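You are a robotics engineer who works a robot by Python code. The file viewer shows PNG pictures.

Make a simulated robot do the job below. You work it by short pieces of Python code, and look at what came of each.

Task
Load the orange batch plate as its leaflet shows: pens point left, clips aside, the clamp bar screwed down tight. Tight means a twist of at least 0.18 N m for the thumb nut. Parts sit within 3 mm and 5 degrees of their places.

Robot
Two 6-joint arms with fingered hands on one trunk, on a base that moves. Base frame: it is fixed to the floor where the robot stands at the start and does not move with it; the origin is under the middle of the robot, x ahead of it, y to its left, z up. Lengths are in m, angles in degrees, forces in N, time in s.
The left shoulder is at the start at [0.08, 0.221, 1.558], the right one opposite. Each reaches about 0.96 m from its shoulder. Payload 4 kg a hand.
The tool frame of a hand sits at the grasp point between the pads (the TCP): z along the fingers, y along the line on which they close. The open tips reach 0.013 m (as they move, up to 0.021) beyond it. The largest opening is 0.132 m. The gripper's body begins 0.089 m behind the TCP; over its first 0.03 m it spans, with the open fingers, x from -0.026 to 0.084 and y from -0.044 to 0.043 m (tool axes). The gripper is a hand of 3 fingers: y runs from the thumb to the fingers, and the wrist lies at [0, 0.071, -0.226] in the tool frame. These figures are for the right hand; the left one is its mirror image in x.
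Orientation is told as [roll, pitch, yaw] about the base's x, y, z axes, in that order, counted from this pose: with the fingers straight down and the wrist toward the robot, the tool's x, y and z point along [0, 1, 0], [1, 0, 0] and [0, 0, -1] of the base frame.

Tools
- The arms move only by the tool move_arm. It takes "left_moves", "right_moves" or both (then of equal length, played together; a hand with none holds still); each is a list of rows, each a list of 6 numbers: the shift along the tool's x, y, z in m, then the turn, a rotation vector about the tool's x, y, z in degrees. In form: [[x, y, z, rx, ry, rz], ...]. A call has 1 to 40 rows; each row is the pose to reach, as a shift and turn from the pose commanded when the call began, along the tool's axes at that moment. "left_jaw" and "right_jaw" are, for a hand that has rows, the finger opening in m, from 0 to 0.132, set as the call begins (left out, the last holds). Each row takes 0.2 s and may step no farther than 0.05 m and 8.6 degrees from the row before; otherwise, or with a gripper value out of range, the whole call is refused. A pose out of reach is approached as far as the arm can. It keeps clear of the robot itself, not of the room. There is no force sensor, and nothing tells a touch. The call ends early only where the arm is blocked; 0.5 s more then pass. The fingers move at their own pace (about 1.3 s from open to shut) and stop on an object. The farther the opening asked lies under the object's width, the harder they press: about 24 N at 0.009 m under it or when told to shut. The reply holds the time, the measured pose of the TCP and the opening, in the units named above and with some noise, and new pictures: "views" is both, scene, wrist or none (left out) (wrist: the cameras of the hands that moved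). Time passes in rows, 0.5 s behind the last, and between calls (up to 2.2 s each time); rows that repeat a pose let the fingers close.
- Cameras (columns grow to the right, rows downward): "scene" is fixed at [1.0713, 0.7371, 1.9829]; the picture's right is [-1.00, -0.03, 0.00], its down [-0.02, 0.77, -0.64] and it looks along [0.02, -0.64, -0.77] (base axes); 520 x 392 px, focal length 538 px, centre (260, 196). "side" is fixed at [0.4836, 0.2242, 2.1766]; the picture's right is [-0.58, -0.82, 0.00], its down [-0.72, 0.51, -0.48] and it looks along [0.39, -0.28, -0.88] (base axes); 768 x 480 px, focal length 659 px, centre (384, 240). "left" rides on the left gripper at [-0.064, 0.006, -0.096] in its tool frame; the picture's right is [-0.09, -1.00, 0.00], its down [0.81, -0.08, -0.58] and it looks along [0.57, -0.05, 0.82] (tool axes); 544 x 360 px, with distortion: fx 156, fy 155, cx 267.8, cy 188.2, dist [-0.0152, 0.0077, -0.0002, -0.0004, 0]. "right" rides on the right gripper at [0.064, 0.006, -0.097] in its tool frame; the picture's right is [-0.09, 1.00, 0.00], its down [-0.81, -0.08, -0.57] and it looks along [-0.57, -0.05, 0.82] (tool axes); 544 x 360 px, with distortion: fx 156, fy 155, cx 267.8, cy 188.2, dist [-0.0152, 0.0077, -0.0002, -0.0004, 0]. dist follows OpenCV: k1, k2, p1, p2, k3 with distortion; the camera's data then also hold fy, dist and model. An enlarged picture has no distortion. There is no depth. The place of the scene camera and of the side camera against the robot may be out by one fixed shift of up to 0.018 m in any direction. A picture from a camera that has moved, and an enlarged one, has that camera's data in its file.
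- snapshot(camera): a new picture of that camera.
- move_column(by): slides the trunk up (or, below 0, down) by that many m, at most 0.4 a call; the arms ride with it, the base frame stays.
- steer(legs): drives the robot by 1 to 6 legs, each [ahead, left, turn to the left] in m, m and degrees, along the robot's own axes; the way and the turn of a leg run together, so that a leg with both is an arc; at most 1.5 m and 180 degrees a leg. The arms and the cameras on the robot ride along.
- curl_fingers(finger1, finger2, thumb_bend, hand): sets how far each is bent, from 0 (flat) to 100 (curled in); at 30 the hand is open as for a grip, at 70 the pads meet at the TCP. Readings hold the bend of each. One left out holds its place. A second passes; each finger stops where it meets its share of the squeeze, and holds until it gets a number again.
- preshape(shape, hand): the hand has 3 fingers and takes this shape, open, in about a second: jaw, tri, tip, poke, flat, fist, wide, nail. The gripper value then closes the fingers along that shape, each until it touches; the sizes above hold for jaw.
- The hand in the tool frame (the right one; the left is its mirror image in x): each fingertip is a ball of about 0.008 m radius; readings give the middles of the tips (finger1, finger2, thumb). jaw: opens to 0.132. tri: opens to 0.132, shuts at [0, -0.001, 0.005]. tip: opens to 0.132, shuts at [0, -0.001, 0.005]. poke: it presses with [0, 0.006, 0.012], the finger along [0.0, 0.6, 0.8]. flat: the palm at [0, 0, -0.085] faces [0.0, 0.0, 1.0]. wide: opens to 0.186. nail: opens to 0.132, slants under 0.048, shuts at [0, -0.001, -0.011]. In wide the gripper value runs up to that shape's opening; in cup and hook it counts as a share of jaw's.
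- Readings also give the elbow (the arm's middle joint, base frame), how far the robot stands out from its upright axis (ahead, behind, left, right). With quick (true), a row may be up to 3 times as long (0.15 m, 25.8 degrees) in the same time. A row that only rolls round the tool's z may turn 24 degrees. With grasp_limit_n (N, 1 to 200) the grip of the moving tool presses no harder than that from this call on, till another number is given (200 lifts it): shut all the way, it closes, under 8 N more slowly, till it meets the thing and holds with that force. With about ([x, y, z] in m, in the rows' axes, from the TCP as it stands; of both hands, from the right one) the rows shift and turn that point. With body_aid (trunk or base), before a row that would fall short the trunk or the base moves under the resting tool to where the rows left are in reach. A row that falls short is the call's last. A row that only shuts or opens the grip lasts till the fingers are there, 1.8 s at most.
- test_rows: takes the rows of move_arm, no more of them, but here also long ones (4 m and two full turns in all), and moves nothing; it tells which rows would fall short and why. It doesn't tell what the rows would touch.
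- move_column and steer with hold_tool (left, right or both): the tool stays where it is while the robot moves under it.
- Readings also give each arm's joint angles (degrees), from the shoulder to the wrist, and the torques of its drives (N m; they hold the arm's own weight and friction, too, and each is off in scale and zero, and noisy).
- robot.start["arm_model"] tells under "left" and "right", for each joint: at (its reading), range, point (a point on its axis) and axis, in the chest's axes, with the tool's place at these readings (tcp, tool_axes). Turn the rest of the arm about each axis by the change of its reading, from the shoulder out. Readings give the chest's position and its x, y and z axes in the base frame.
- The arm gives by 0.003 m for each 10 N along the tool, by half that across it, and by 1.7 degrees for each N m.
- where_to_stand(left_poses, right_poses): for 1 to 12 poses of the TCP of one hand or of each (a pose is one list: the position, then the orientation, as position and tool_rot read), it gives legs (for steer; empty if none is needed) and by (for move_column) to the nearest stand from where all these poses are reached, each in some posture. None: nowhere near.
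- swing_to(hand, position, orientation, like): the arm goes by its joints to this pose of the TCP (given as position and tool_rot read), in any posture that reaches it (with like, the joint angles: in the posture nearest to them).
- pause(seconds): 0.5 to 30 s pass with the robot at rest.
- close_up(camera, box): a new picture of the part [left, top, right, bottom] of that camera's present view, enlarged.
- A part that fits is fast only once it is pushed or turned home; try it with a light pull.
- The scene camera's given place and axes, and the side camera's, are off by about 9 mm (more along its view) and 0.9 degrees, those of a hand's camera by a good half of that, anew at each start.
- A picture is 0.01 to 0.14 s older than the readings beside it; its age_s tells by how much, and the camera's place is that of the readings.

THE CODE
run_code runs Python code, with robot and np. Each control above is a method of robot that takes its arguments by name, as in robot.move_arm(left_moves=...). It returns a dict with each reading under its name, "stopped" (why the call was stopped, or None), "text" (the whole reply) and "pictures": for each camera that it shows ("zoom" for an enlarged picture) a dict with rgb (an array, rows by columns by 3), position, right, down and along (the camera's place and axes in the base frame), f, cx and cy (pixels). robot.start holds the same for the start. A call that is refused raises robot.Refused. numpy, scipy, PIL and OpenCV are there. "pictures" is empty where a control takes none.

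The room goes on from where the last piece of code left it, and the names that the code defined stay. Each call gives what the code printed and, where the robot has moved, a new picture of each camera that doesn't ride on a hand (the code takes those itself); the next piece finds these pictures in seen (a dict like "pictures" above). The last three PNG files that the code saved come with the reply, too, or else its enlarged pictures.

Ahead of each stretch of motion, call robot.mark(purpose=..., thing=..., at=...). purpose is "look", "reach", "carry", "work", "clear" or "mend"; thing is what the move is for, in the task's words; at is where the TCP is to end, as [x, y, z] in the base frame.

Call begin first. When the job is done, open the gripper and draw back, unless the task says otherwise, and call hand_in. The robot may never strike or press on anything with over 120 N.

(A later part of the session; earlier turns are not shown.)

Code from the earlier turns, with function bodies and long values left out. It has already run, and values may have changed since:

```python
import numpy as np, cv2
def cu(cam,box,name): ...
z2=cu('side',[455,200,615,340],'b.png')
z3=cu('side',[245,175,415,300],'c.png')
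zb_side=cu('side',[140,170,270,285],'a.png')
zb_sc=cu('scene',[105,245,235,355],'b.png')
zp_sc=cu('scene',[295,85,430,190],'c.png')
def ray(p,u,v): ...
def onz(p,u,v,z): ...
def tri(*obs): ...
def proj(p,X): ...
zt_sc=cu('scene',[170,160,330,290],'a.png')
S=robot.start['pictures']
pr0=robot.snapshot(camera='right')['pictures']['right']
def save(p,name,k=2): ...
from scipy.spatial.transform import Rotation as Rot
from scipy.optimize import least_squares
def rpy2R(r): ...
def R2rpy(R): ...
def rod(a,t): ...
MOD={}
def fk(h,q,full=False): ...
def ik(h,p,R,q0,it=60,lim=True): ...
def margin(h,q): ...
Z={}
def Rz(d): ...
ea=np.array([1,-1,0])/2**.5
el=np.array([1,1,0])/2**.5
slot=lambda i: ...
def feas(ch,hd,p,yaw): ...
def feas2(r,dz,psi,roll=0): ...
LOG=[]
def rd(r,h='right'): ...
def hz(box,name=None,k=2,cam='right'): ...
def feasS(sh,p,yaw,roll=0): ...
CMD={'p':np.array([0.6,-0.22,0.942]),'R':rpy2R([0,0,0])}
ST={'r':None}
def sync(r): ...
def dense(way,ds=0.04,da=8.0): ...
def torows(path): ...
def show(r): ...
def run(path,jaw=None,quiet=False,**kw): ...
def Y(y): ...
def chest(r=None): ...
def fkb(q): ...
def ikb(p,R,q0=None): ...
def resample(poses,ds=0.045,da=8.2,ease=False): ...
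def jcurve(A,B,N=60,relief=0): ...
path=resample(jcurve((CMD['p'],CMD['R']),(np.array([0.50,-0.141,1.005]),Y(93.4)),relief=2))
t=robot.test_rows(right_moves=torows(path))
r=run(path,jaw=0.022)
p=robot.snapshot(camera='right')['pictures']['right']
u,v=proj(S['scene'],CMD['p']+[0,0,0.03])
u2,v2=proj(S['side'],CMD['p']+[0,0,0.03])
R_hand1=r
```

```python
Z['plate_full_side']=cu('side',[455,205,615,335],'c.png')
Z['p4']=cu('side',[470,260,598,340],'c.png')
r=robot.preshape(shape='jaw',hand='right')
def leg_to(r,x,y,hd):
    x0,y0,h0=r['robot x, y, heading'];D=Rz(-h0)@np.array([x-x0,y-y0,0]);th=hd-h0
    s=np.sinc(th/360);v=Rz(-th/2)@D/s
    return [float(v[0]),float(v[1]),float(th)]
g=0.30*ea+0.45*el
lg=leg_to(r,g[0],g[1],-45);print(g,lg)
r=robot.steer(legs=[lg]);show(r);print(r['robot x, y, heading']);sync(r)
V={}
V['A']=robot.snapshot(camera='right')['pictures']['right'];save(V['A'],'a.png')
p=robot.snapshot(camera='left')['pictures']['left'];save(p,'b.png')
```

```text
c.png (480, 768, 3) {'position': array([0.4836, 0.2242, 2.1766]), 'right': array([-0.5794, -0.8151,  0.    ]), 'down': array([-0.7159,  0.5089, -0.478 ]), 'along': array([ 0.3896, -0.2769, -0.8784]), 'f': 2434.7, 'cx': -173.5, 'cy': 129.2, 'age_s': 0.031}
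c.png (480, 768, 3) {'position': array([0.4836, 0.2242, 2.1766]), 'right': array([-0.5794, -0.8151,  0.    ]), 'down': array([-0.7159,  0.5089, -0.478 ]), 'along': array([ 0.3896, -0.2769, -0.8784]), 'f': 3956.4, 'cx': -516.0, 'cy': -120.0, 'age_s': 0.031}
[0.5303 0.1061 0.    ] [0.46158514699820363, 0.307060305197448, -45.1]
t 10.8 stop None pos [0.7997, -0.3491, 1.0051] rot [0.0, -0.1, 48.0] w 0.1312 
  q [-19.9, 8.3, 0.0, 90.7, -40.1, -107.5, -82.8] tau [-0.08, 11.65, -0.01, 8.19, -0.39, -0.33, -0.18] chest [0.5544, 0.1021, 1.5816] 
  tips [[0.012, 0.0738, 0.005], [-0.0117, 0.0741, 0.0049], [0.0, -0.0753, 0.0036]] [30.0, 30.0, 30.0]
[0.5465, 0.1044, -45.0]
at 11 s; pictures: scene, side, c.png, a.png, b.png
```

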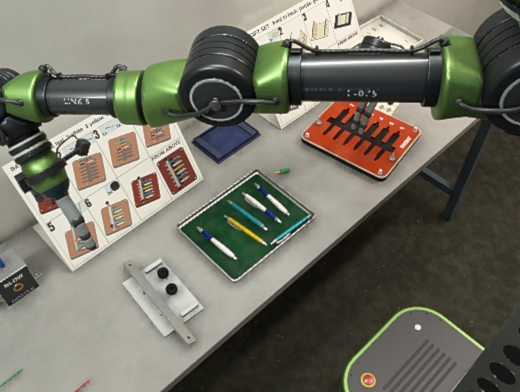

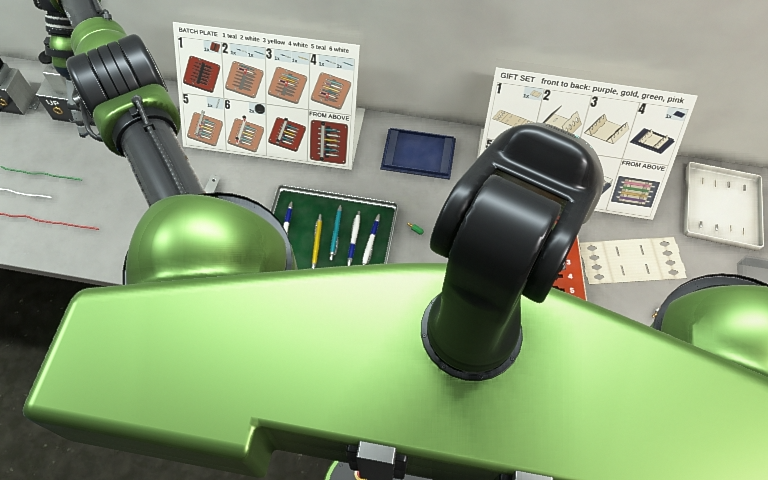

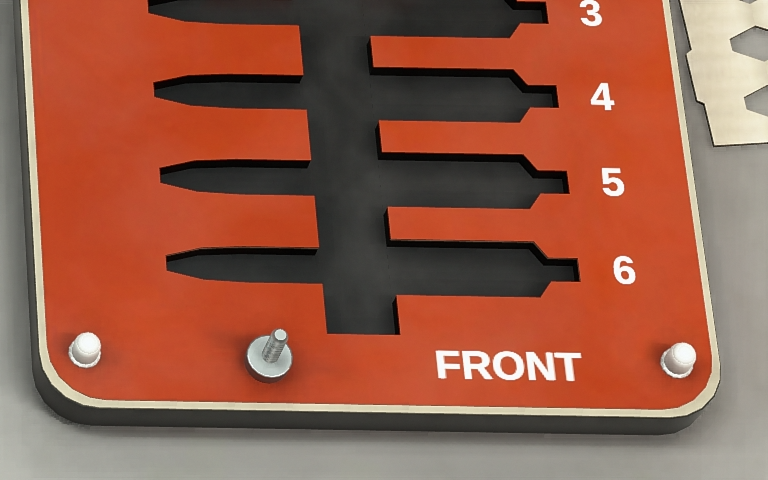

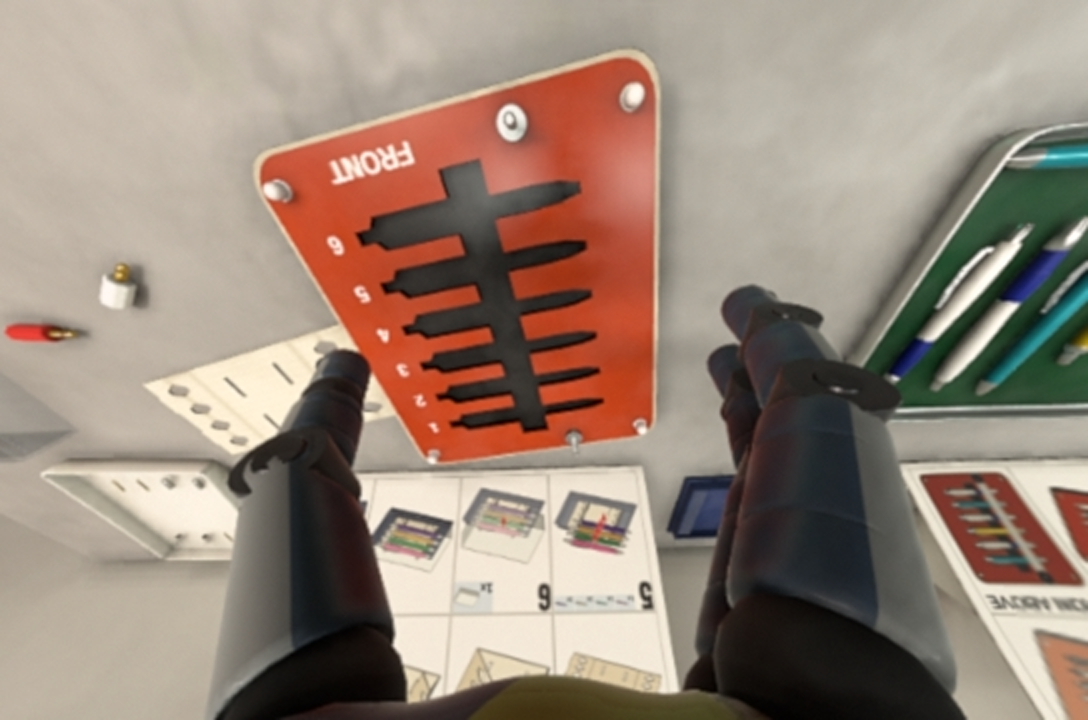

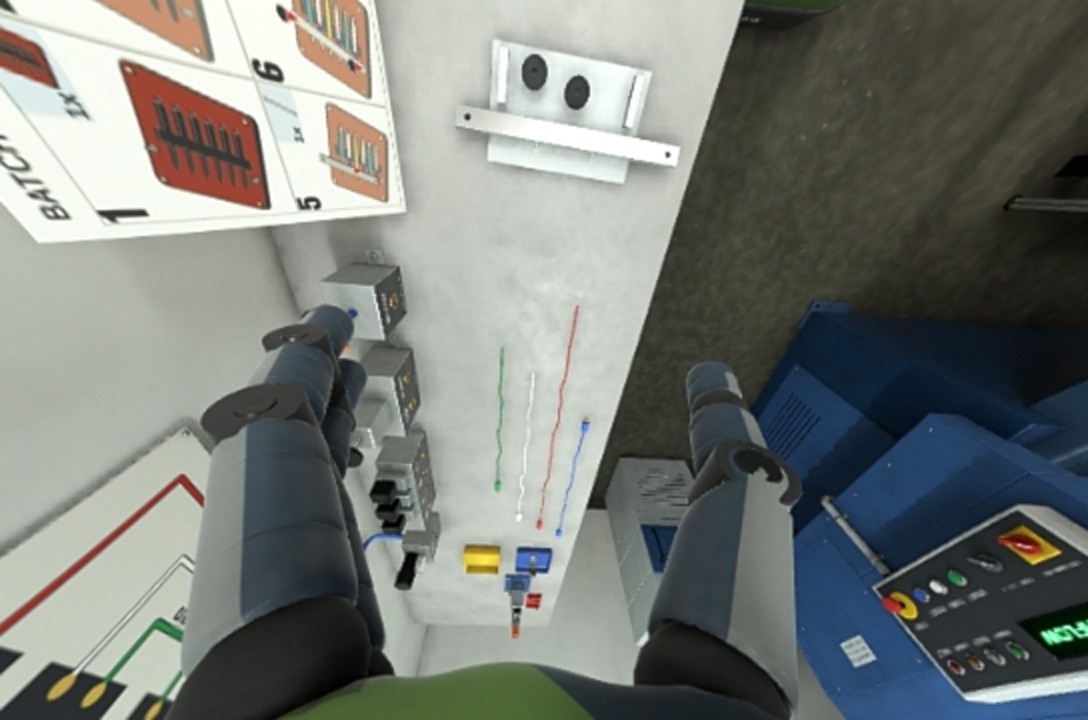

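```python
import time
def mosaic(box,k=4,cam='right'):
    W,H=(544,360) if cam in('right','left') else ((768,480) if cam=='side' else (520,392))
    w,h=W/k,H/k;l,t,rr,b=box
    nx=max(1,int(np.ceil((rr-l-w)/(w*0.88)))+1);ny=max(1,int(np.ceil((b-t-h)/(h*0.88)))+1)
    T=[]
    for x in (np.linspace(l,rr-w,nx) if nx>1 else [(l+rr-w)/2]):
        for y in (np.linspace(t,b-h,ny) if ny>1 else [(t+b-h)/2]):
            x=min(max(x,0),W-w);y=min(max(y,0),H-h)
            T.append(robot.close_up(camera=cam,box=[float(x),float(y),float(x+w),float(y+h)])['pictures']['zoom'])
    f=T[0]['f']
    x0=min(-p['cx']/p['f'] for p in T);x1=max((W-p['cx'])/p['f'] for p in T);y0=min(-p['cy']/p['f'] for p in T);y1=max((H-p['cy'])/p['f'] for p in T)
    cx,cy=-x0*f,-y0*f;size=(int((x1-x0)*f),int((y1-y0)*f))
    acc=np.zeros((size[1],size[0],3),np.float32);ws=np.zeros((size[1],size[0]),np.float32)
    wx=np.minimum(np.arange(W),np.arange(W)[::-1]);wy=np.minimum(np.arange(H),np.arange(H)[::-1]);wt=(np.minimum.outer(wy,wx).clip(0,20)+0.01).astype(np.float32)
    for p in T:
        s=f/p['f'];M=np.array([[s,0,cx-s*p['cx']],[0,s,cy-s*p['cy']]])
        ww=cv2.warpAffine(wt,M,size);acc+=cv2.warpAffine(p['rgb'].astype(np.float32),M,size,flags=cv2.INTER_CUBIC,borderMode=cv2.BORDER_REPLICATE)*ww[...,None];ws+=ww
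    out={k_:T[0][k_] for k_ in('position','right','down','along')}
    out.update(f=f,cx=cx,cy=cy,rgb=(acc/np.maximum(ws,1e-6)[...,None]).clip(0,255).astype(np.uint8),n=len(T),r=ST['r'])
    return out
t0=time.time()
V['A']=mosaic([115,15,345,245],k=5);print(V['A']['rgb'].shape,V['A']['n'],time.time()-t0,{a:b for a,b in V['A'].items() if a not in('rgb','r')})
save(V['A'],'a.png',1)
V['A2']=mosaic([420,50,544,215],k=4);save(V['A2'],'b.png',1)
V['AL']=mosaic([220,10,350,100],k=4,cam='left');save(V['AL'],'c.png',2)
```

```text
(1145, 1144, 3) 12 12.350599765777588 {'position': array([ 0.757 , -0.3014,  1.1013]), 'right': array([ 0.7349,  0.6782, -0.0008]), 'down': array([ 0.5551, -0.6008,  0.5752]), 'along': array([ 0.3897, -0.4231, -0.8181]), 'f': 766.0, 'cx': 758.1816278461135, 'cy': 861.2118677297085, 'n': 12}
at 11 s; pictures: a.png, b.png, c.png
```

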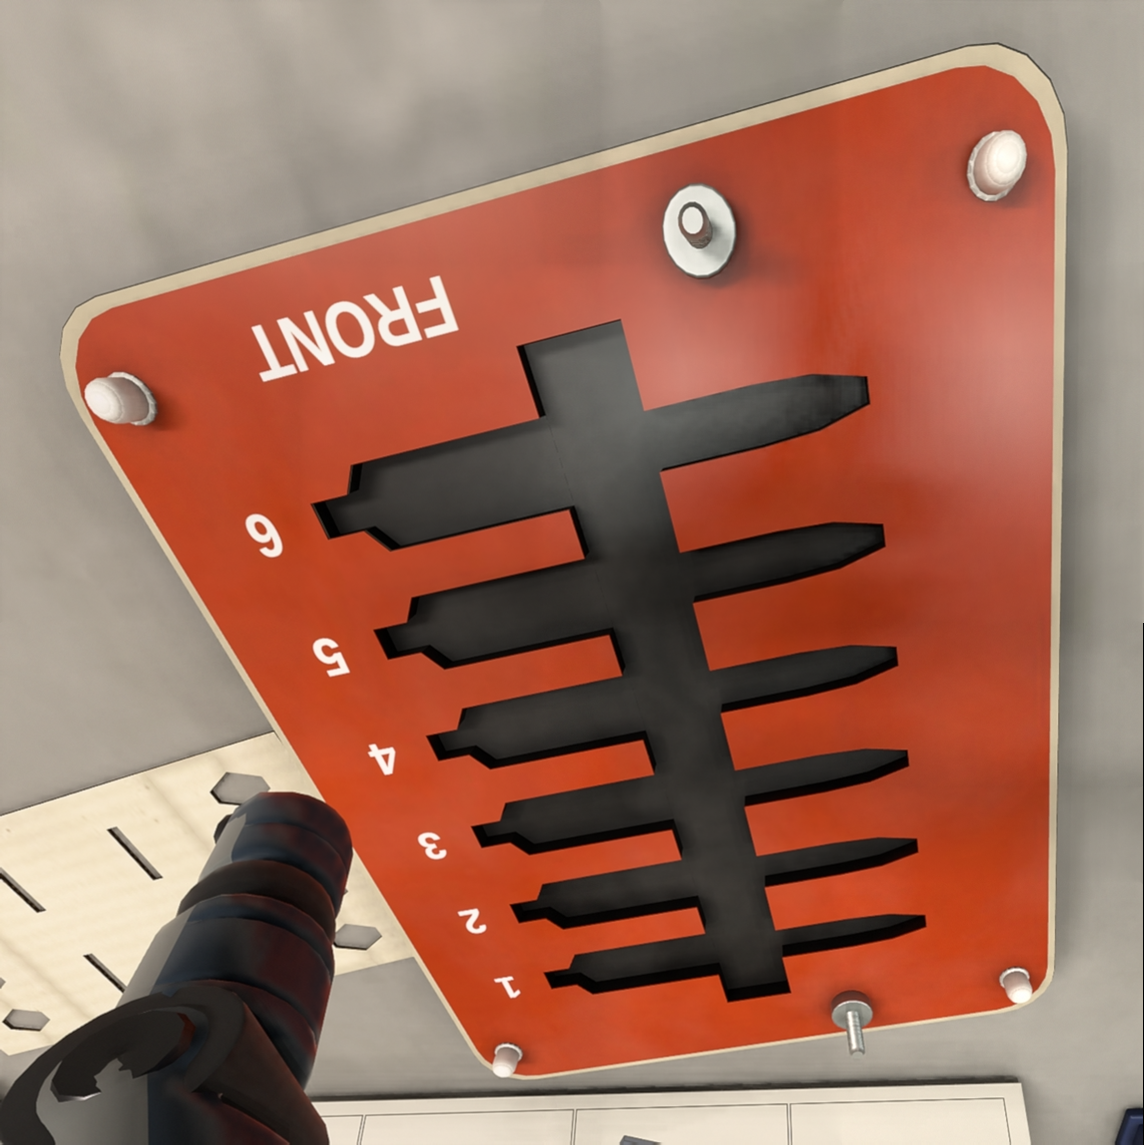

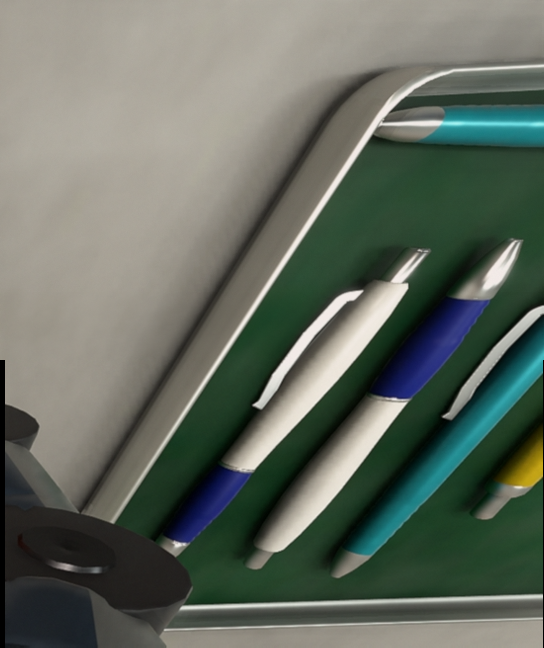

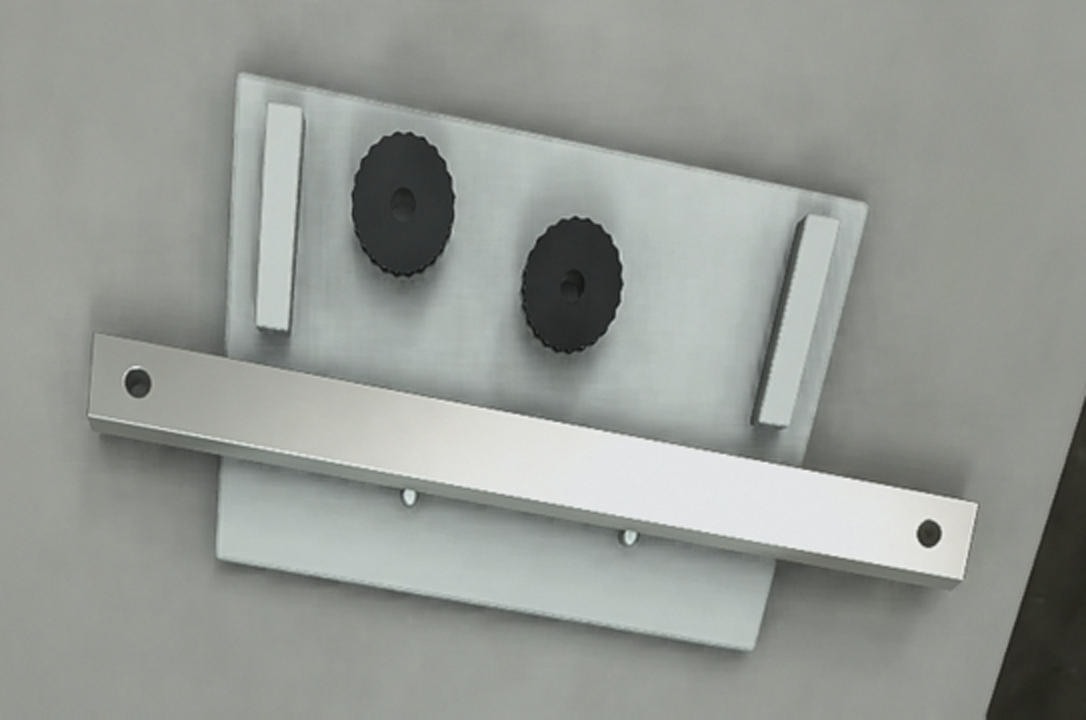

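```python
V['Af1']=mosaic([345,130,436,200],k=6);V['Af2']=mosaic([130,155,221,215],k=6)
g=0.37*ea+0.866*el
lg=leg_to(ST['r'],g[0],g[1],-45);print(g,lg)
lg[2]=0.0
r=robot.steer(legs=[lg]);show(r);print(r['robot x, y, heading']);sync(r)
p=robot.snapshot(camera='right')['pictures']['right'];save(p,'a.png');V['B0']=p
save(V['Af1'],'b.png',1.5);save(V['Af2'],'c.png',1.5)
```

```text
[0.874  0.3507 0.    ] [0.057388092037427216, 0.4057441961256762, 0.0]
t 14.6 stop None pos [1.1281, -0.1042, 1.0049] rot [0.0, -0.1, 47.9] w 0.1312 
  q [-19.8, 8.3, 0.0, 90.7, -40.1, -107.4, -82.8] tau [-0.68, 12.19, -0.23, 8.1, -0.4, -0.33, -0.13] chest [0.8829, 0.3475, 1.5836] 
  tips [[0.012, 0.0738, 0.005], [-0.0117, 0.0741, 0.0049], [0.0, -0.0753, 0.0036]] [30.0, 30.0, 30.0]
[0.8776, 0.3475, -45.0]
at 15 s; pictures: scene, side, a.png, b.png, c.png
```

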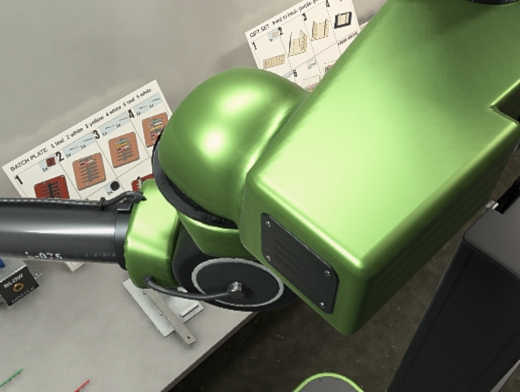

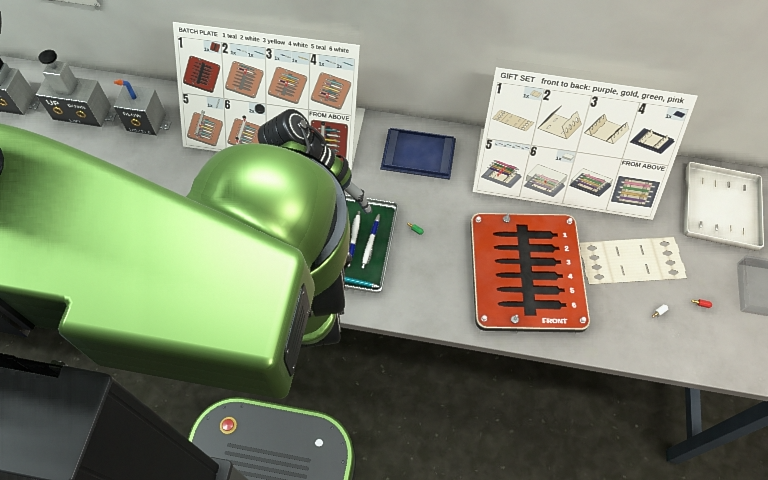

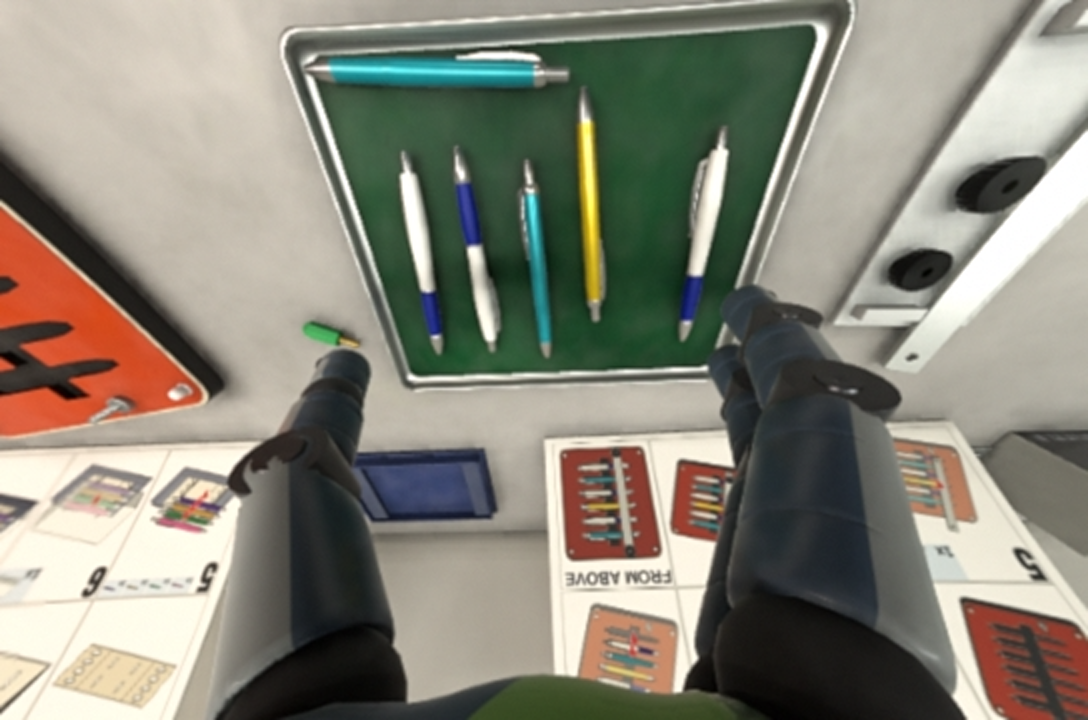

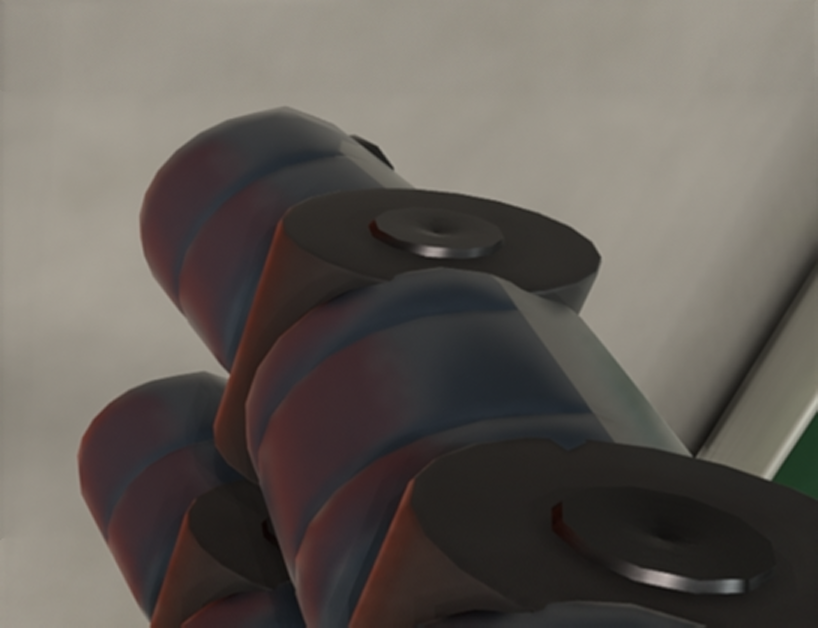

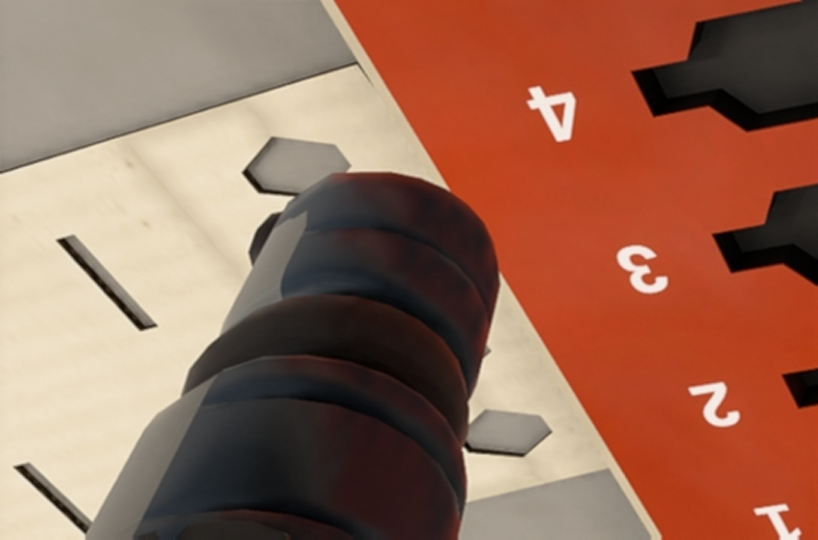

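```python
V['B']=mosaic([135,0,385,198],k=5);save(V['B'],'a.png',1)
V['Bp']=mosaic([0,110,136,220],k=4);save(V['Bp'],'b.png',1.5)
V['Bl']=mosaic([255,215,346,300],k=6);save(cv2.rotate(V['Bl']['rgb'],cv2.ROTATE_180),'c.png',2)
V['Bn']=mosaic([408,50,544,195],k=4)
```

```text
at 15 s; pictures: a.png, b.png, c.png
```

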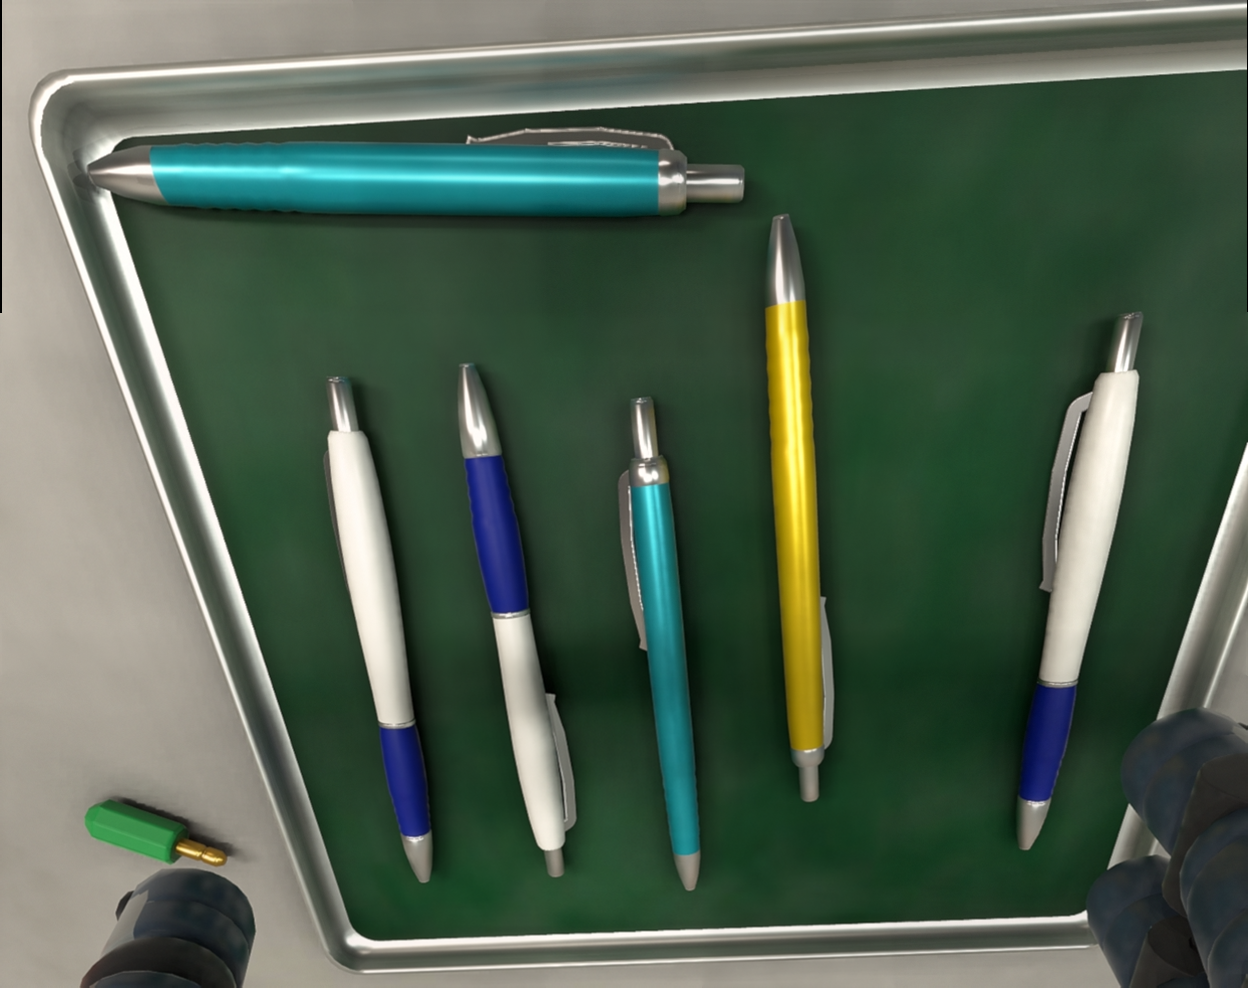

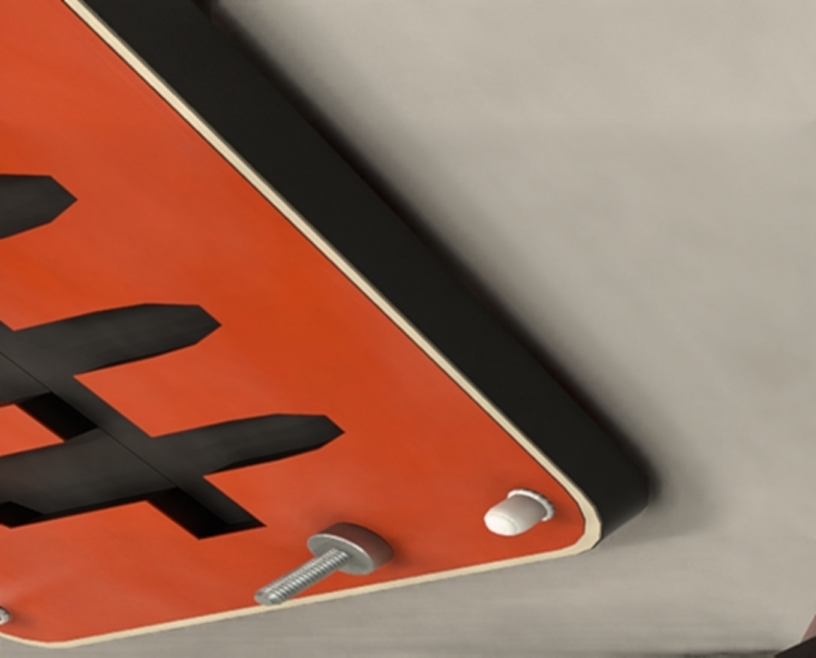

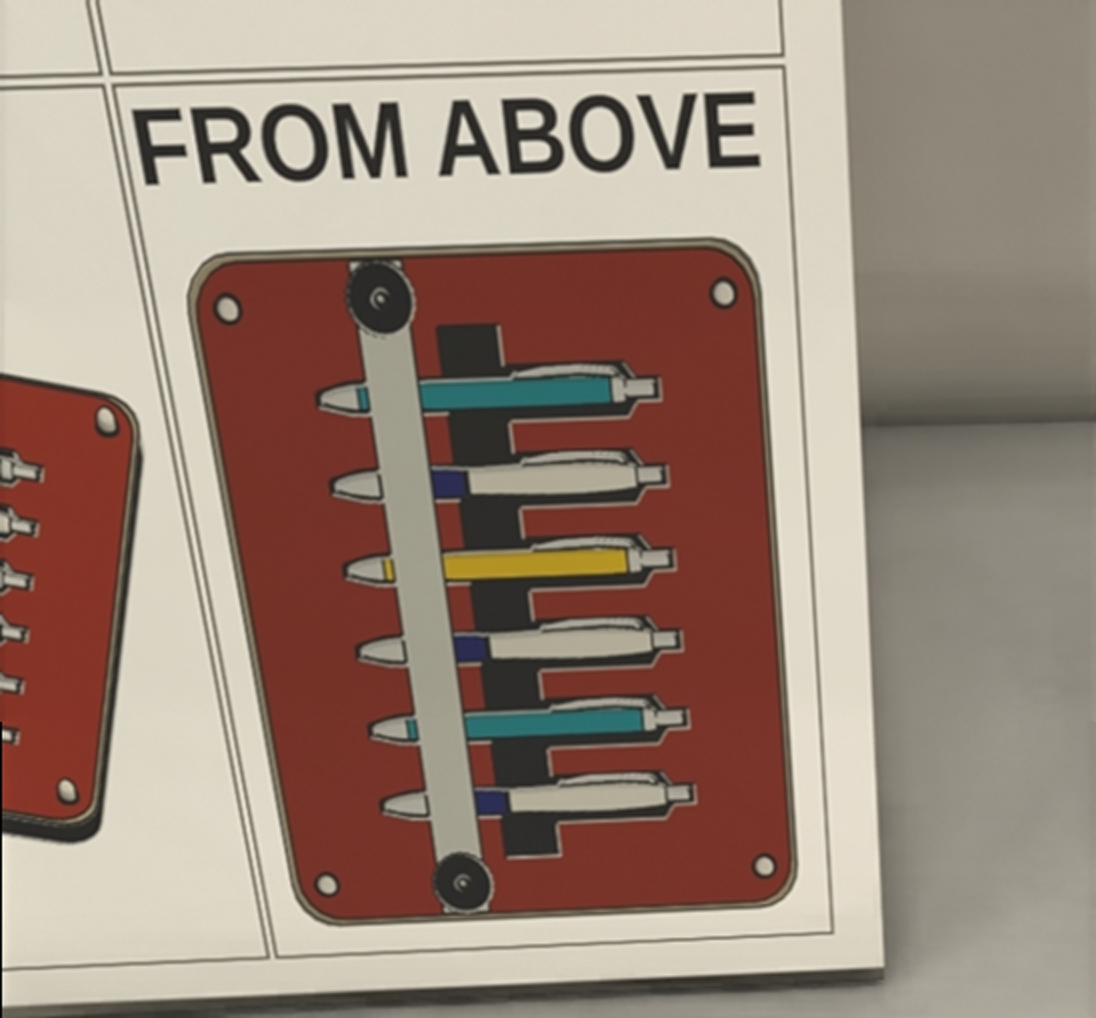

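```python
pts={'tipN':(866,377),'tipF':(868,404),'tp1N':(835,375),'tp1F':(838,421),'tp2N':(812,374),'chLN':(644,411),'chLF':(661,470),'chRN':(544,416),'chRF':(573,507),'shN':(352,464),'shF':(392,549),'nkN':(347,495),'nkF':(366,528),'btN':(311,503),'btF':(329,538),'cnL':(621,320),'cnR':(517,346),'cfL':(790,993),'cfR':(726,1002),'tip1':(925,921),'bt1':(547,980)}
P={k:onz(V['A'],*v,0.92) for k,v in pts.items()}
c6=(P['tipN']+P['tipF']+P['btN']+P['btF'])/4;c1=(P['tip1']+P['bt1'])/2
ev=(c1-c6)/np.linalg.norm(c1-c6);eu=np.cross(ev,[0,0,1]);c0=(c1+c6)/2
print(c0,np.degrees(np.arctan2(ev[1],ev[0])),np.linalg.norm(c1-c6)/5)
for k,X in P.items(): print(k,(np.array([(X-c6)@eu,(X-c6)@ev])*1e3).round(1))
def ortho(p,c,ex,ey,w,h,res):
    xs=(np.arange(int(w/res))+0.5)*res-w/2;ys=h/2-(np.arange(int(h/res))+0.5)*res
    G=np.asarray(c)+xs[None,:,None]*np.asarray(ex)+ys[:,None,None]*np.asarray(ey)
    uv=proj(p,G.reshape(-1,3)).reshape(len(ys),len(xs),2).astype(np.float32)
    return cv2.remap(p['rgb'],uv[...,0],uv[...,1],cv2.INTER_CUBIC)
save(ortho(V['A'],c6+0.016*ev,eu,ev,0.16,0.09,0.00013),'a.png',1)
print([ (k,Z[k]['position'],Z[k]['f']) for k in Z if k.startswith('h_')])
save(Z['h_plate0'],'b.png')
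```

```text
[ 0.803  -0.3854  0.92  ] -35.67133238563506 0.028331268043502278
tipN [-60.6  -2.4]
tipF [-60.5   2.3]
tp1N [-54.6  -4. ]
tp1F [-54.    4.1]
tp2N [-50.1  -5.1]
chLN [-15.4  -5.7]
chLF [-15.8   5.5]
chRN [ 5. -9.]
chRF [5.  8.6]
shN [48.  -8.8]
shF [47.8  8.7]
nkN [52.1 -3.5]
nkF [51.4  3.5]
btN [60.6 -3.6]
btF [60.5  3.7]
cnL [-15.4 -21.2]
cnR [  5.9 -21.4]
cfL [-15.2 163.4]
cfR [  6.4 163.2]
tip1 [-61.1 141.5]
bt1 [ 61.1 141.8]
[('h_plate0', array([ 0.6065, -0.1558,  1.0382]), 324.2), ('h_plate0b', array([ 0.6065, -0.1558,  1.0382]), 835.1), ('h_plate0c', array([ 0.6065, -0.1558,  1.0382]), 830.9), ('h_plate0d', array([ 0.6065, -0.1558,  1.0382]), 828.8)]
at 15 s; pictures: a.png, b.png
```

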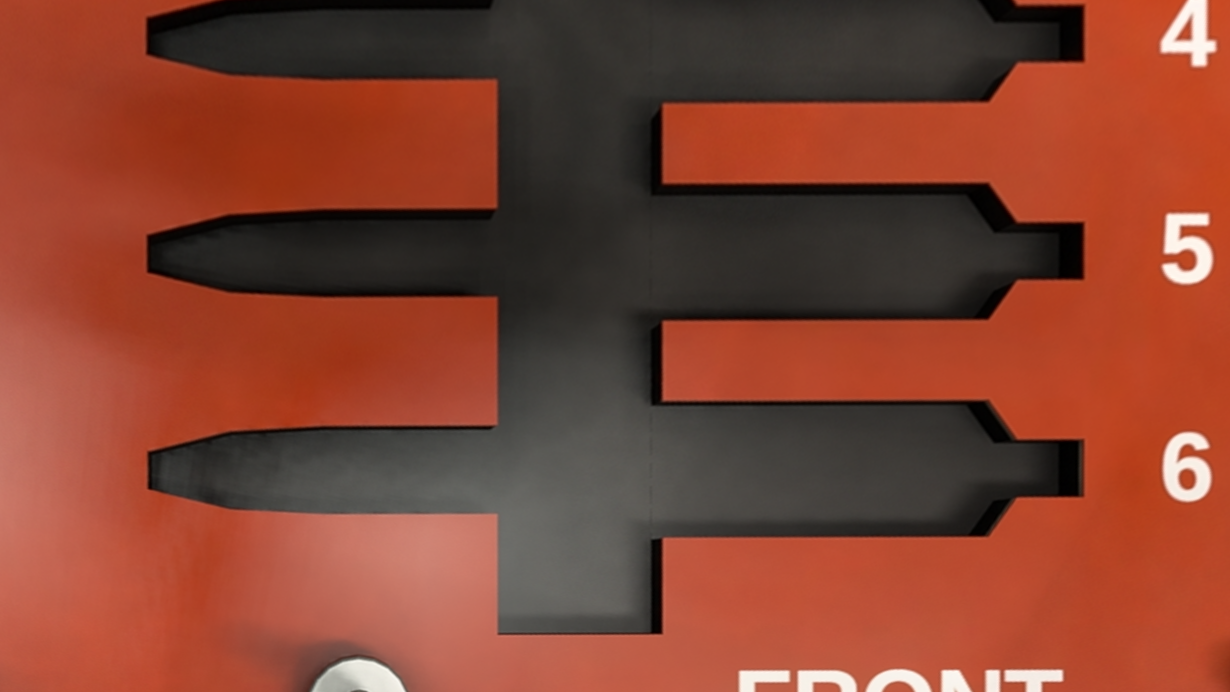

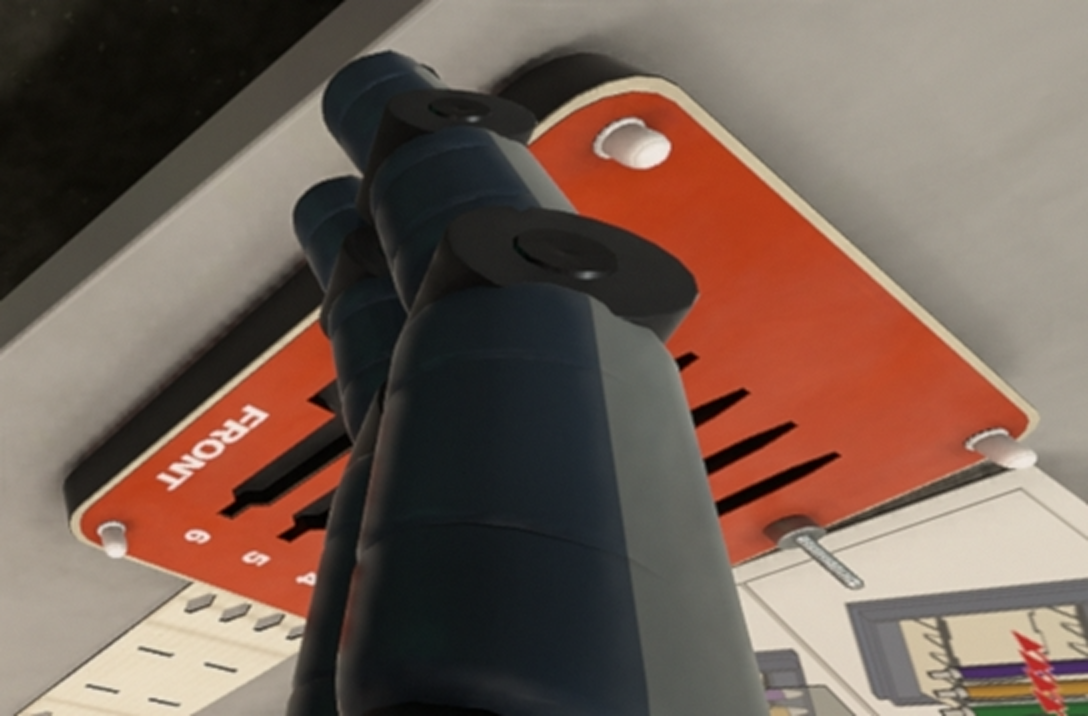

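```python
from scipy.ndimage import map_coordinates, gaussian_filter
def camR(p):
    U,_,Vt=np.linalg.svd(np.array([p['right'],p['down'],p['along']]).T);return U@Vt
ms=[]
for p,r in ((pr0,robot.start),(Z['hand1_h'],R_hand1),(V['A'],V['A']['r']),(V['B'],V['B']['r'])):
    t,R=rd(r);ms.append((R.T@(p['position']-t),R.T@camR(p)));print(ms[-1][0])
MT=np.mean([m[0] for m in ms],0);MR=Rot.from_matrix([m[1] for m in ms]).mean().as_matrix()
def toolpose(p):
    R=camR(p)@MR.T;return np.array(p['position'])-R@MT,R
def rv(v): return Rot.from_rotvec(v).as_matrix()
PAR={};SIG={};PRI={}
def addp(n,v,s):
    PAR[n]=np.array(v,float).ravel().copy();PRI[n]=PAR[n].copy();SIG[n]=np.broadcast_to(np.array(s,float),PAR[n].shape).copy()
addp('mount',np.zeros(6),[.004]*3+[.008]*3)
addp('side',np.zeros(6),[.02]*3+[.015]*3);addp('scene',np.zeros(6),[.02]*3+[.015]*3);addp('left',np.zeros(6),[.004]*3+[.008]*3)
addp('plate',[0.808,-0.39,0.895,np.radians(-35.7)],[1,1,1,1])
k=1.14
addp('shape',np.array([28.33,-60.9,2.4,-50.5,4.9,-38,5.6,-15.5,5.9,8.8,48.4,52.0,3.6,60.9,21.4])*k*1e-3,0.003)
addp('rad',[0.008,0.009],0.001)
def cam(p,P=None):
    P=P or PAR;key=p['key'];q=dict(p)
    if key in('side','scene','left'):
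        d=P[key];R=rv(d[3:])@camR(p);c=p['position']+d[:3]
    else:
        t,Rt=p['tool'] if 'tool' in p else toolpose(p)
        if 'v_'+key in P:
            d=P['v_'+key];t=t+d[:3];Rt=rv(d[3:])@Rt
        m=P['mount'];c=t+Rt@(MT+m[:3]);R=Rt@rv(m[3:])@MR;q['T']=(t,Rt)
    q.update(position=c,right=R[:,0],down=R[:,1],along=R[:,2]);return q
def reg(p,key):
    p['key']=key
    if key not in('side','scene','left'):
        p['tool']=toolpose(p)
        if 'v_'+key not in PAR: addp('v_'+key,np.zeros(6),[.0003]*3+[.0012]*3)
    return p
def plate_axes(P=None):
    x,y,z,a=(P or PAR)['plate'];ev=np.array([np.cos(a),np.sin(a),0]);return np.array([x,y,z]),np.cross(ev,[0,0,1]),ev
def outline(P=None):
    pit,u0,w0,u1,w1,u2,w2,cl,cr,w3,u3,u4,w4,u5,ce=(P or PAR)['shape'];segs=[]
    for i in range(6):
        v=(i-2.5)*pit
        L=[(cl,w2),(u2,w2),(u1,w1),(u0,w0),(u0,-w0),(u1,-w1),(u2,-w2),(cl,-w2)]
        Rr=[(cr,-w3),(u3,-w3),(u4,-w4),(u5,-w4),(u5,w4),(u4,w4),(u3,w3),(cr,w3)]
        for Q in (L,Rr):
            for a,b in zip(Q[:-1],Q[1:]): segs.append((a[0],a[1]+v,b[0],b[1]+v))
        up=v+pit if i<5 else None
        segs.append((cl,(up-w2 if i<5 else v+ce),cl,v+w2));segs.append((cr,v+w3,cr,(up-w3 if i<5 else v+ce)))
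    v=-2.5*pit
    segs+=[(cl,v-w2,cl,v-ce),(cl,v-ce,cr,v-ce),(cr,v-ce,cr,v-w3),(cr,-v+ce,cl,-v+ce)]
    return np.array(segs)
def segs3(P=None):
    c,eu,ev=plate_axes(P);s=outline(P)
    return c+s[:,0:1]*eu+s[:,1:2]*ev,c+s[:,2:3]*eu+s[:,3:4]*ev
def detect(p,rng_mm=1.5):
    q=cam(p);A,B=segs3();im=p['rgb'].astype(np.float32);H,W=im.shape[:2]
    o=im[...,0]-im[...,1]*0.5-im[...,2]*0.5;out=[]
    for i,(a,b) in enumerate(zip(A,B)):
        L=np.linalg.norm(b-a);n=max(1,int(L/0.007));t=(b-a)/L;nn=np.cross(t,[0,0,1])
        for s in (np.arange(n)+0.5)/n:
            X=a+(b-a)*s
            if (X-q['position'])@q['along']<0.03:continue
            d=np.linspace(-rng_mm,rng_mm,41)*1e-3
            G=X+d[:,None,None]*nn+np.linspace(-1,1,5)[None,:,None]*min(L/4,0.0012)*t
            uv=proj(q,G.reshape(-1,3))
            if uv.min()<2 or uv[:,0].max()>W-3 or uv[:,1].max()>H-3: continue
            f=lambda I:map_coordinates(I,[uv[:,1]-.5,uv[:,0]-.5],order=1).reshape(41,5).mean(1)
            pr=f(o);g=f(im[...,1])
            if pr[-4:].min()<60 or abs(pr[:4]).max()>14 or g[:4].max()>120 or im[int(uv[0,1]),int(uv[0,0])].max()==0: continue
            h=(pr[-4:].mean()+pr[:4].mean())/2;j=np.where((pr[:-1]<h)&(pr[1:]>=h))[0]
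            if len(j)!=1: continue
            j=j[0];dd=d[j]+(h-pr[j])/(pr[j+1]-pr[j])*(d[1]-d[0])
            out.append((i,*proj(q,X+dd*nn)))
    return np.array(out).reshape(-1,3)
EDG=[];PTS=[];TIPS=[];EXTRA=[]
def addpt(name,p,u,v,s=1.5,X0=None):
    PTS.append((name,p,u,v,s))
def rays(q,uv):
    uv=np.atleast_2d(uv);d=np.outer((uv[:,0]-q['cx'])/q['f'],q['right'])+np.outer((uv[:,1]-q['cy'])/q['f'],q['down'])+q['along']
    return d/np.linalg.norm(d,axis=1)[:,None]
def resid(P,detail=False):
    R={};cc={}
    def C(p):
        if id(p) not in cc: cc[id(p)]=cam(p,P)
        return cc[id(p)]
    A,B=segs3(P)
    for n,(p,e,s) in enumerate(EDG):
        if len(e)==0: continue
        q=C(p);i=e[:,0].astype(int);a=proj(q,A[i]);b=proj(q,B[i]);t=b-a;t/=np.linalg.norm(t,axis=1)[:,None];d=e[:,1:]-a
        R['e%d%s'%(n,p['key'])]=(t[:,0]*d[:,1]-t[:,1]*d[:,0])/s
    for n,(name,p,u,v,s) in enumerate(PTS):
        if 'X_'+name in P: R['p%d_%s_%s'%(n,name,p['key'])]=(proj(C(p),P['X_'+name])-[u,v])/s
    for n,(p,c,uv,j) in enumerate(TIPS):
        q=C(p);t,Rt=q['T'];X=t+Rt@np.array(c)-q['position']
        R['t%d'%n]=(np.linalg.norm(np.cross(rays(q,uv),X),axis=1)-P['rad'][j])/0.0005
    for n,f in enumerate(EXTRA): R['x%d'%n]=np.atleast_1d(f(P,C))
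    if detail: return R
    return np.concatenate(list(R.values())+[(P[n]-PRI[n])/SIG[n] for n in P])
def solve(free=None,verbose=True):
    for name in {x[0] for x in PTS}:
        if 'X_'+name not in PAR:
            ob=[(cam(p),u,v) for nm,p,u,v,s in PTS if nm==name]
            if len(ob)>1: addp('X_'+name,tri(*ob)[0],1.0)
    names=[n for n in PAR if free is None or n in free];sz=np.cumsum([0]+[len(PAR[n]) for n in names])
    def un(x):
        P=dict(PAR)
        for n,a,b in zip(names,sz[:-1],sz[1:]):P[n]=x[a:b]*1e-3
        return P
    s=least_squares(lambda x:resid(un(x)),np.concatenate([PAR[n] for n in names])*1e3,loss='soft_l1',f_scale=2.0,max_nfev=25,x_scale='jac')
    PAR.update(un(s.x))
    try: sd=np.sqrt(np.diag(np.linalg.inv(s.jac.T@s.jac)))
    except: sd=np.zeros(len(s.x))
    SD={n:sd[a:b] for n,a,b in zip(names,sz[:-1],sz[1:])}
    if verbose:
        for n in names:
            if not n.startswith('X_'): print(n,(PAR[n]*1e3).round(2),'sd',SD[n].round(2) if n in('mount','plate') else '')
        print({k:round(float(np.sqrt(np.mean(v**2))),1) for k,v in resid(PAR,True).items() if k[0]!='p' or np.abs(v).max()>2.5})
    return SD
for p in (z2,z3,zb_side,Z['p1'],Z['p4'],Z['t2b'],Z['plate_full_side']): reg(p,'side')
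for p in (zp_sc,zt_sc,zb_sc,Z['p2'],Z['p3'],Z['n1'],Z['t2a'],Z['hand1_sc']): reg(p,'scene')
for k in ('h_plate0','h_plate0b','h_plate0c','h_plate0d'): reg(Z[k],'S')
reg(Z['hand1_h'],'H');reg(V['AL'],'left')
for k in ('A','A2','Af1','Af2'): reg(V[k],'A')
for k in ('B','Bp','Bn','Bl'): reg(V[k],'B')
tp=R_hand1['right_fingertips'];ta=V['A']['r']['right_fingertips']
TIPS+=[(Z['hand1_h'],tp[0],np.array([(772,287),(738,308),(700,360),(691,410),(697,455),(718,490),(757,517)])/2,0),
(Z['hand1_h'],tp[1],np.array([(762,575),(738,608),(708,650),(700,700)])/2,0),
(Z['hand1_h'],tp[2],np.array([(222,477),(255,475),(300,491),(340,525),(362,565),(373,620),(355,680)])/2,1),
(V['Af1'],ta[0],np.array([(283,106),(250,112),(200,135),(160,170),(142,205),(141,240)])/1.5,0),
(V['Af1'],ta[1],np.array([(207,372),(160,378),(110,402),(85,435),(79,470)])/1.5,0),
(V['Af2'],ta[2],np.array([(335,174),(385,172),(440,185),(478,215),(497,255),(498,290)])/1.5,1)]
def many(name,*obs):
    for p,u,v,k in obs: addpt(name,p,u/k,v/k,1.5)
many('studF',(V['A'],856,1050,1),(V['Bp'],267,596,1.5),(Z['p1'],387,83,1.5),(Z['p2'],255,209,2),(Z['h_plate0'],857,583,2))
many('studN',(V['A'],692,219,1),(Z['p4'],279,334,1),(Z['p3'],640,401,2))
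many('cfL',(V['A'],790,993,1),(V['Bp'],266,525,1.5),(Z['p1'],461,175,1.5),(Z['p2'],335,254,2))
many('cfR',(V['A'],726,1002,1),(V['Bp'],199,539,1.5),(Z['p1'],562,177,1.5),(Z['p2'],389,201,2))
many('cnL',(V['A'],621,320,1),(Z['p4'],327,333,1),(Z['p3'],630,400,2))
many('cnR',(V['A'],517,346,1),(Z['p4'],400,334,1),(Z['p3'],675,339,2),(Z['h_plate0'],307,399,2))
many('bt6F',(V['A'],329,538,1),(Z['p4'],577,259,1),(Z['p3'],693,132,2),(Z['h_plate0'],229,519,2))
many('t2tip',(V['B'],87,171,1),(V['A2'],375,129,1),(Z['t2a'],795,298,2),(Z['t2b'],848,602,1.5))
many('w3bt',(V['B'],338,380,1),(V['A2'],421,251,1),(Z['t2a'],530,306,2),(Z['t2b'],702,430,1.5))
many('w2tip',(V['B'],467,365,1),(V['A2'],517,240,1),(Z['t2a'],433,396,2),(Z['t2b'],573,417,1.5))
many('t1tip',(V['B'],690,886,1),(V['A2'],337,573,1),(z3,423,118,1),(zt_sc,193,123,1))
many('t1bt',(V['B'],641,401,1),(Z['t2a'],265,481,2),(Z['t2b'],414,359,1.5))
many('ytip',(V['B'],781,216,1),(Z['t2a'],259,661,2),(Z['t2b'],255,453,1.5))
many('ybt',(V['B'],809,797,1),(V['A2'],481,514,1),(z3,347,153,1),(zt_sc,183,169,1))
many('w2bt',(V['B'],556,873,1),(V['A2'],254,564,1),(z3,494,141,1),(zt_sc,237,100,1))
many('t2bt',(V['B'],744,183,1),(Z['t2a'],305,652,2),(Z['t2b'],282,479,1.5))
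many('w1tip',(V['B'],1025,847,1),(z3,236,104,1),(zt_sc,101,203,1))
many('w1bt',(V['B'],1130,316,1),(z3,190,309,1),(zt_sc,218,298,1))
many('w3tip',(V['B'],424,879,1),(z3,572,152,1),(zt_sc,275,72,1))
t0=time.time();SD=solve();print(time.time()-t0)
for n in sorted(PAR):
    if n.startswith('X_'):print(n,PAR[n],SD[n].round(1))
```

```text
[ 0.0636  0.0061 -0.0959]
[ 0.0629  0.0077 -0.0939]
[ 0.0636  0.007  -0.0962]
[ 0.0647  0.0068 -0.0964]
mount [-2.59 -2.26 -0.37 -0.64 -3.18 -0.02] sd [0.53 0.32 0.49 1.58 4.87 1.4 ]
side [-0.51  0.76  6.58 -5.66  9.14 10.77] sd 
scene [-1.16  2.87 -4.    8.5  -9.01 -4.3 ] sd 
left [ 0.  0. -0. -0. -0.  0.] sd 
plate [ 808.   -390.    895.   -623.08] sd [1000. 1000. 1000. 1000.]
shape [ 32.3  -69.43   2.74 -57.57   5.59 -43.32   6.38 -17.67   6.73  10.03  55.18  59.28   4.1   69.43  24.4 ] sd 
rad [8.09 9.06] sd 
v_S [-0.   -0.05 -0.05  0.19  0.19 -0.48] sd 
v_H [-0. -0.  0.  0.  0.  0.] sd 
v_A [-0.03  0.08  0.01  0.25  0.04 -0.12] sd 
v_B [ 0.03 -0.03  0.03 -0.42  0.09  0.64] sd 
{'p28_t2tip_A': 2.4, 't0': 0.9, 't1': 1.3, 't2': 0.4, 't3': 0.3, 't4': 0.8, 't5': 0.4}
12.001112461090088
X_bt6F [ 0.7049 -0.4188  0.8825] [0.7 1.  1.4]
X_cfL [ 0.9134 -0.4553  0.8849] [0.7 0.9 1.2]
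X_cfR [ 0.8986 -0.4762  0.8845] [0.7 1.  1.2]
X_cnL [ 0.7339 -0.3264  0.8837] [0.6 0.8 1.3]
X_cnR [ 0.719  -0.3474  0.883 ] [0.6 0.8 1.1]
X_studF [ 0.9354 -0.4434  0.9097] [0.7 0.8 1.1]
X_studN [ 0.7375 -0.3017  0.9092] [0.6 0.7 1.2]
X_t1bt [ 1.0821 -0.0637  0.87  ] [0.7 0.7 1.3]
X_t1tip [ 1.1874 -0.1558  0.8719] [0.8 0.8 1.1]
X_t2bt [ 1.0728 -0.0195  0.8704] [0.7 0.7 1.2]
X_t2tip [ 0.9673 -0.1147  0.8705] [0.7 0.7 0.8]
X_w1bt [1.1553 0.0256 0.872 ] [0.8 0.8 1.4]
X_w1tip [ 1.2601 -0.068   0.8718] [1.4 0.8 1.9]
X_w2bt [ 1.1493 -0.1824  0.873 ] [0.8 0.8 1. ]
X_w2tip [ 1.0465 -0.0868  0.8707] [0.6 0.7 0.8]
X_w3bt [ 1.0254 -0.1105  0.8717] [0.6 0.7 0.8]
X_w3tip [ 1.1177 -0.2174  0.8704] [0.9 1.5 2.2]
X_ybt [ 1.1926 -0.1053  0.8715] [0.9 0.7 1. ]
X_ytip [ 1.0826 -0.0176  0.87  ] [0.7 0.7 1.2]
at 15 s; pictures: none, as the robot has not moved
```

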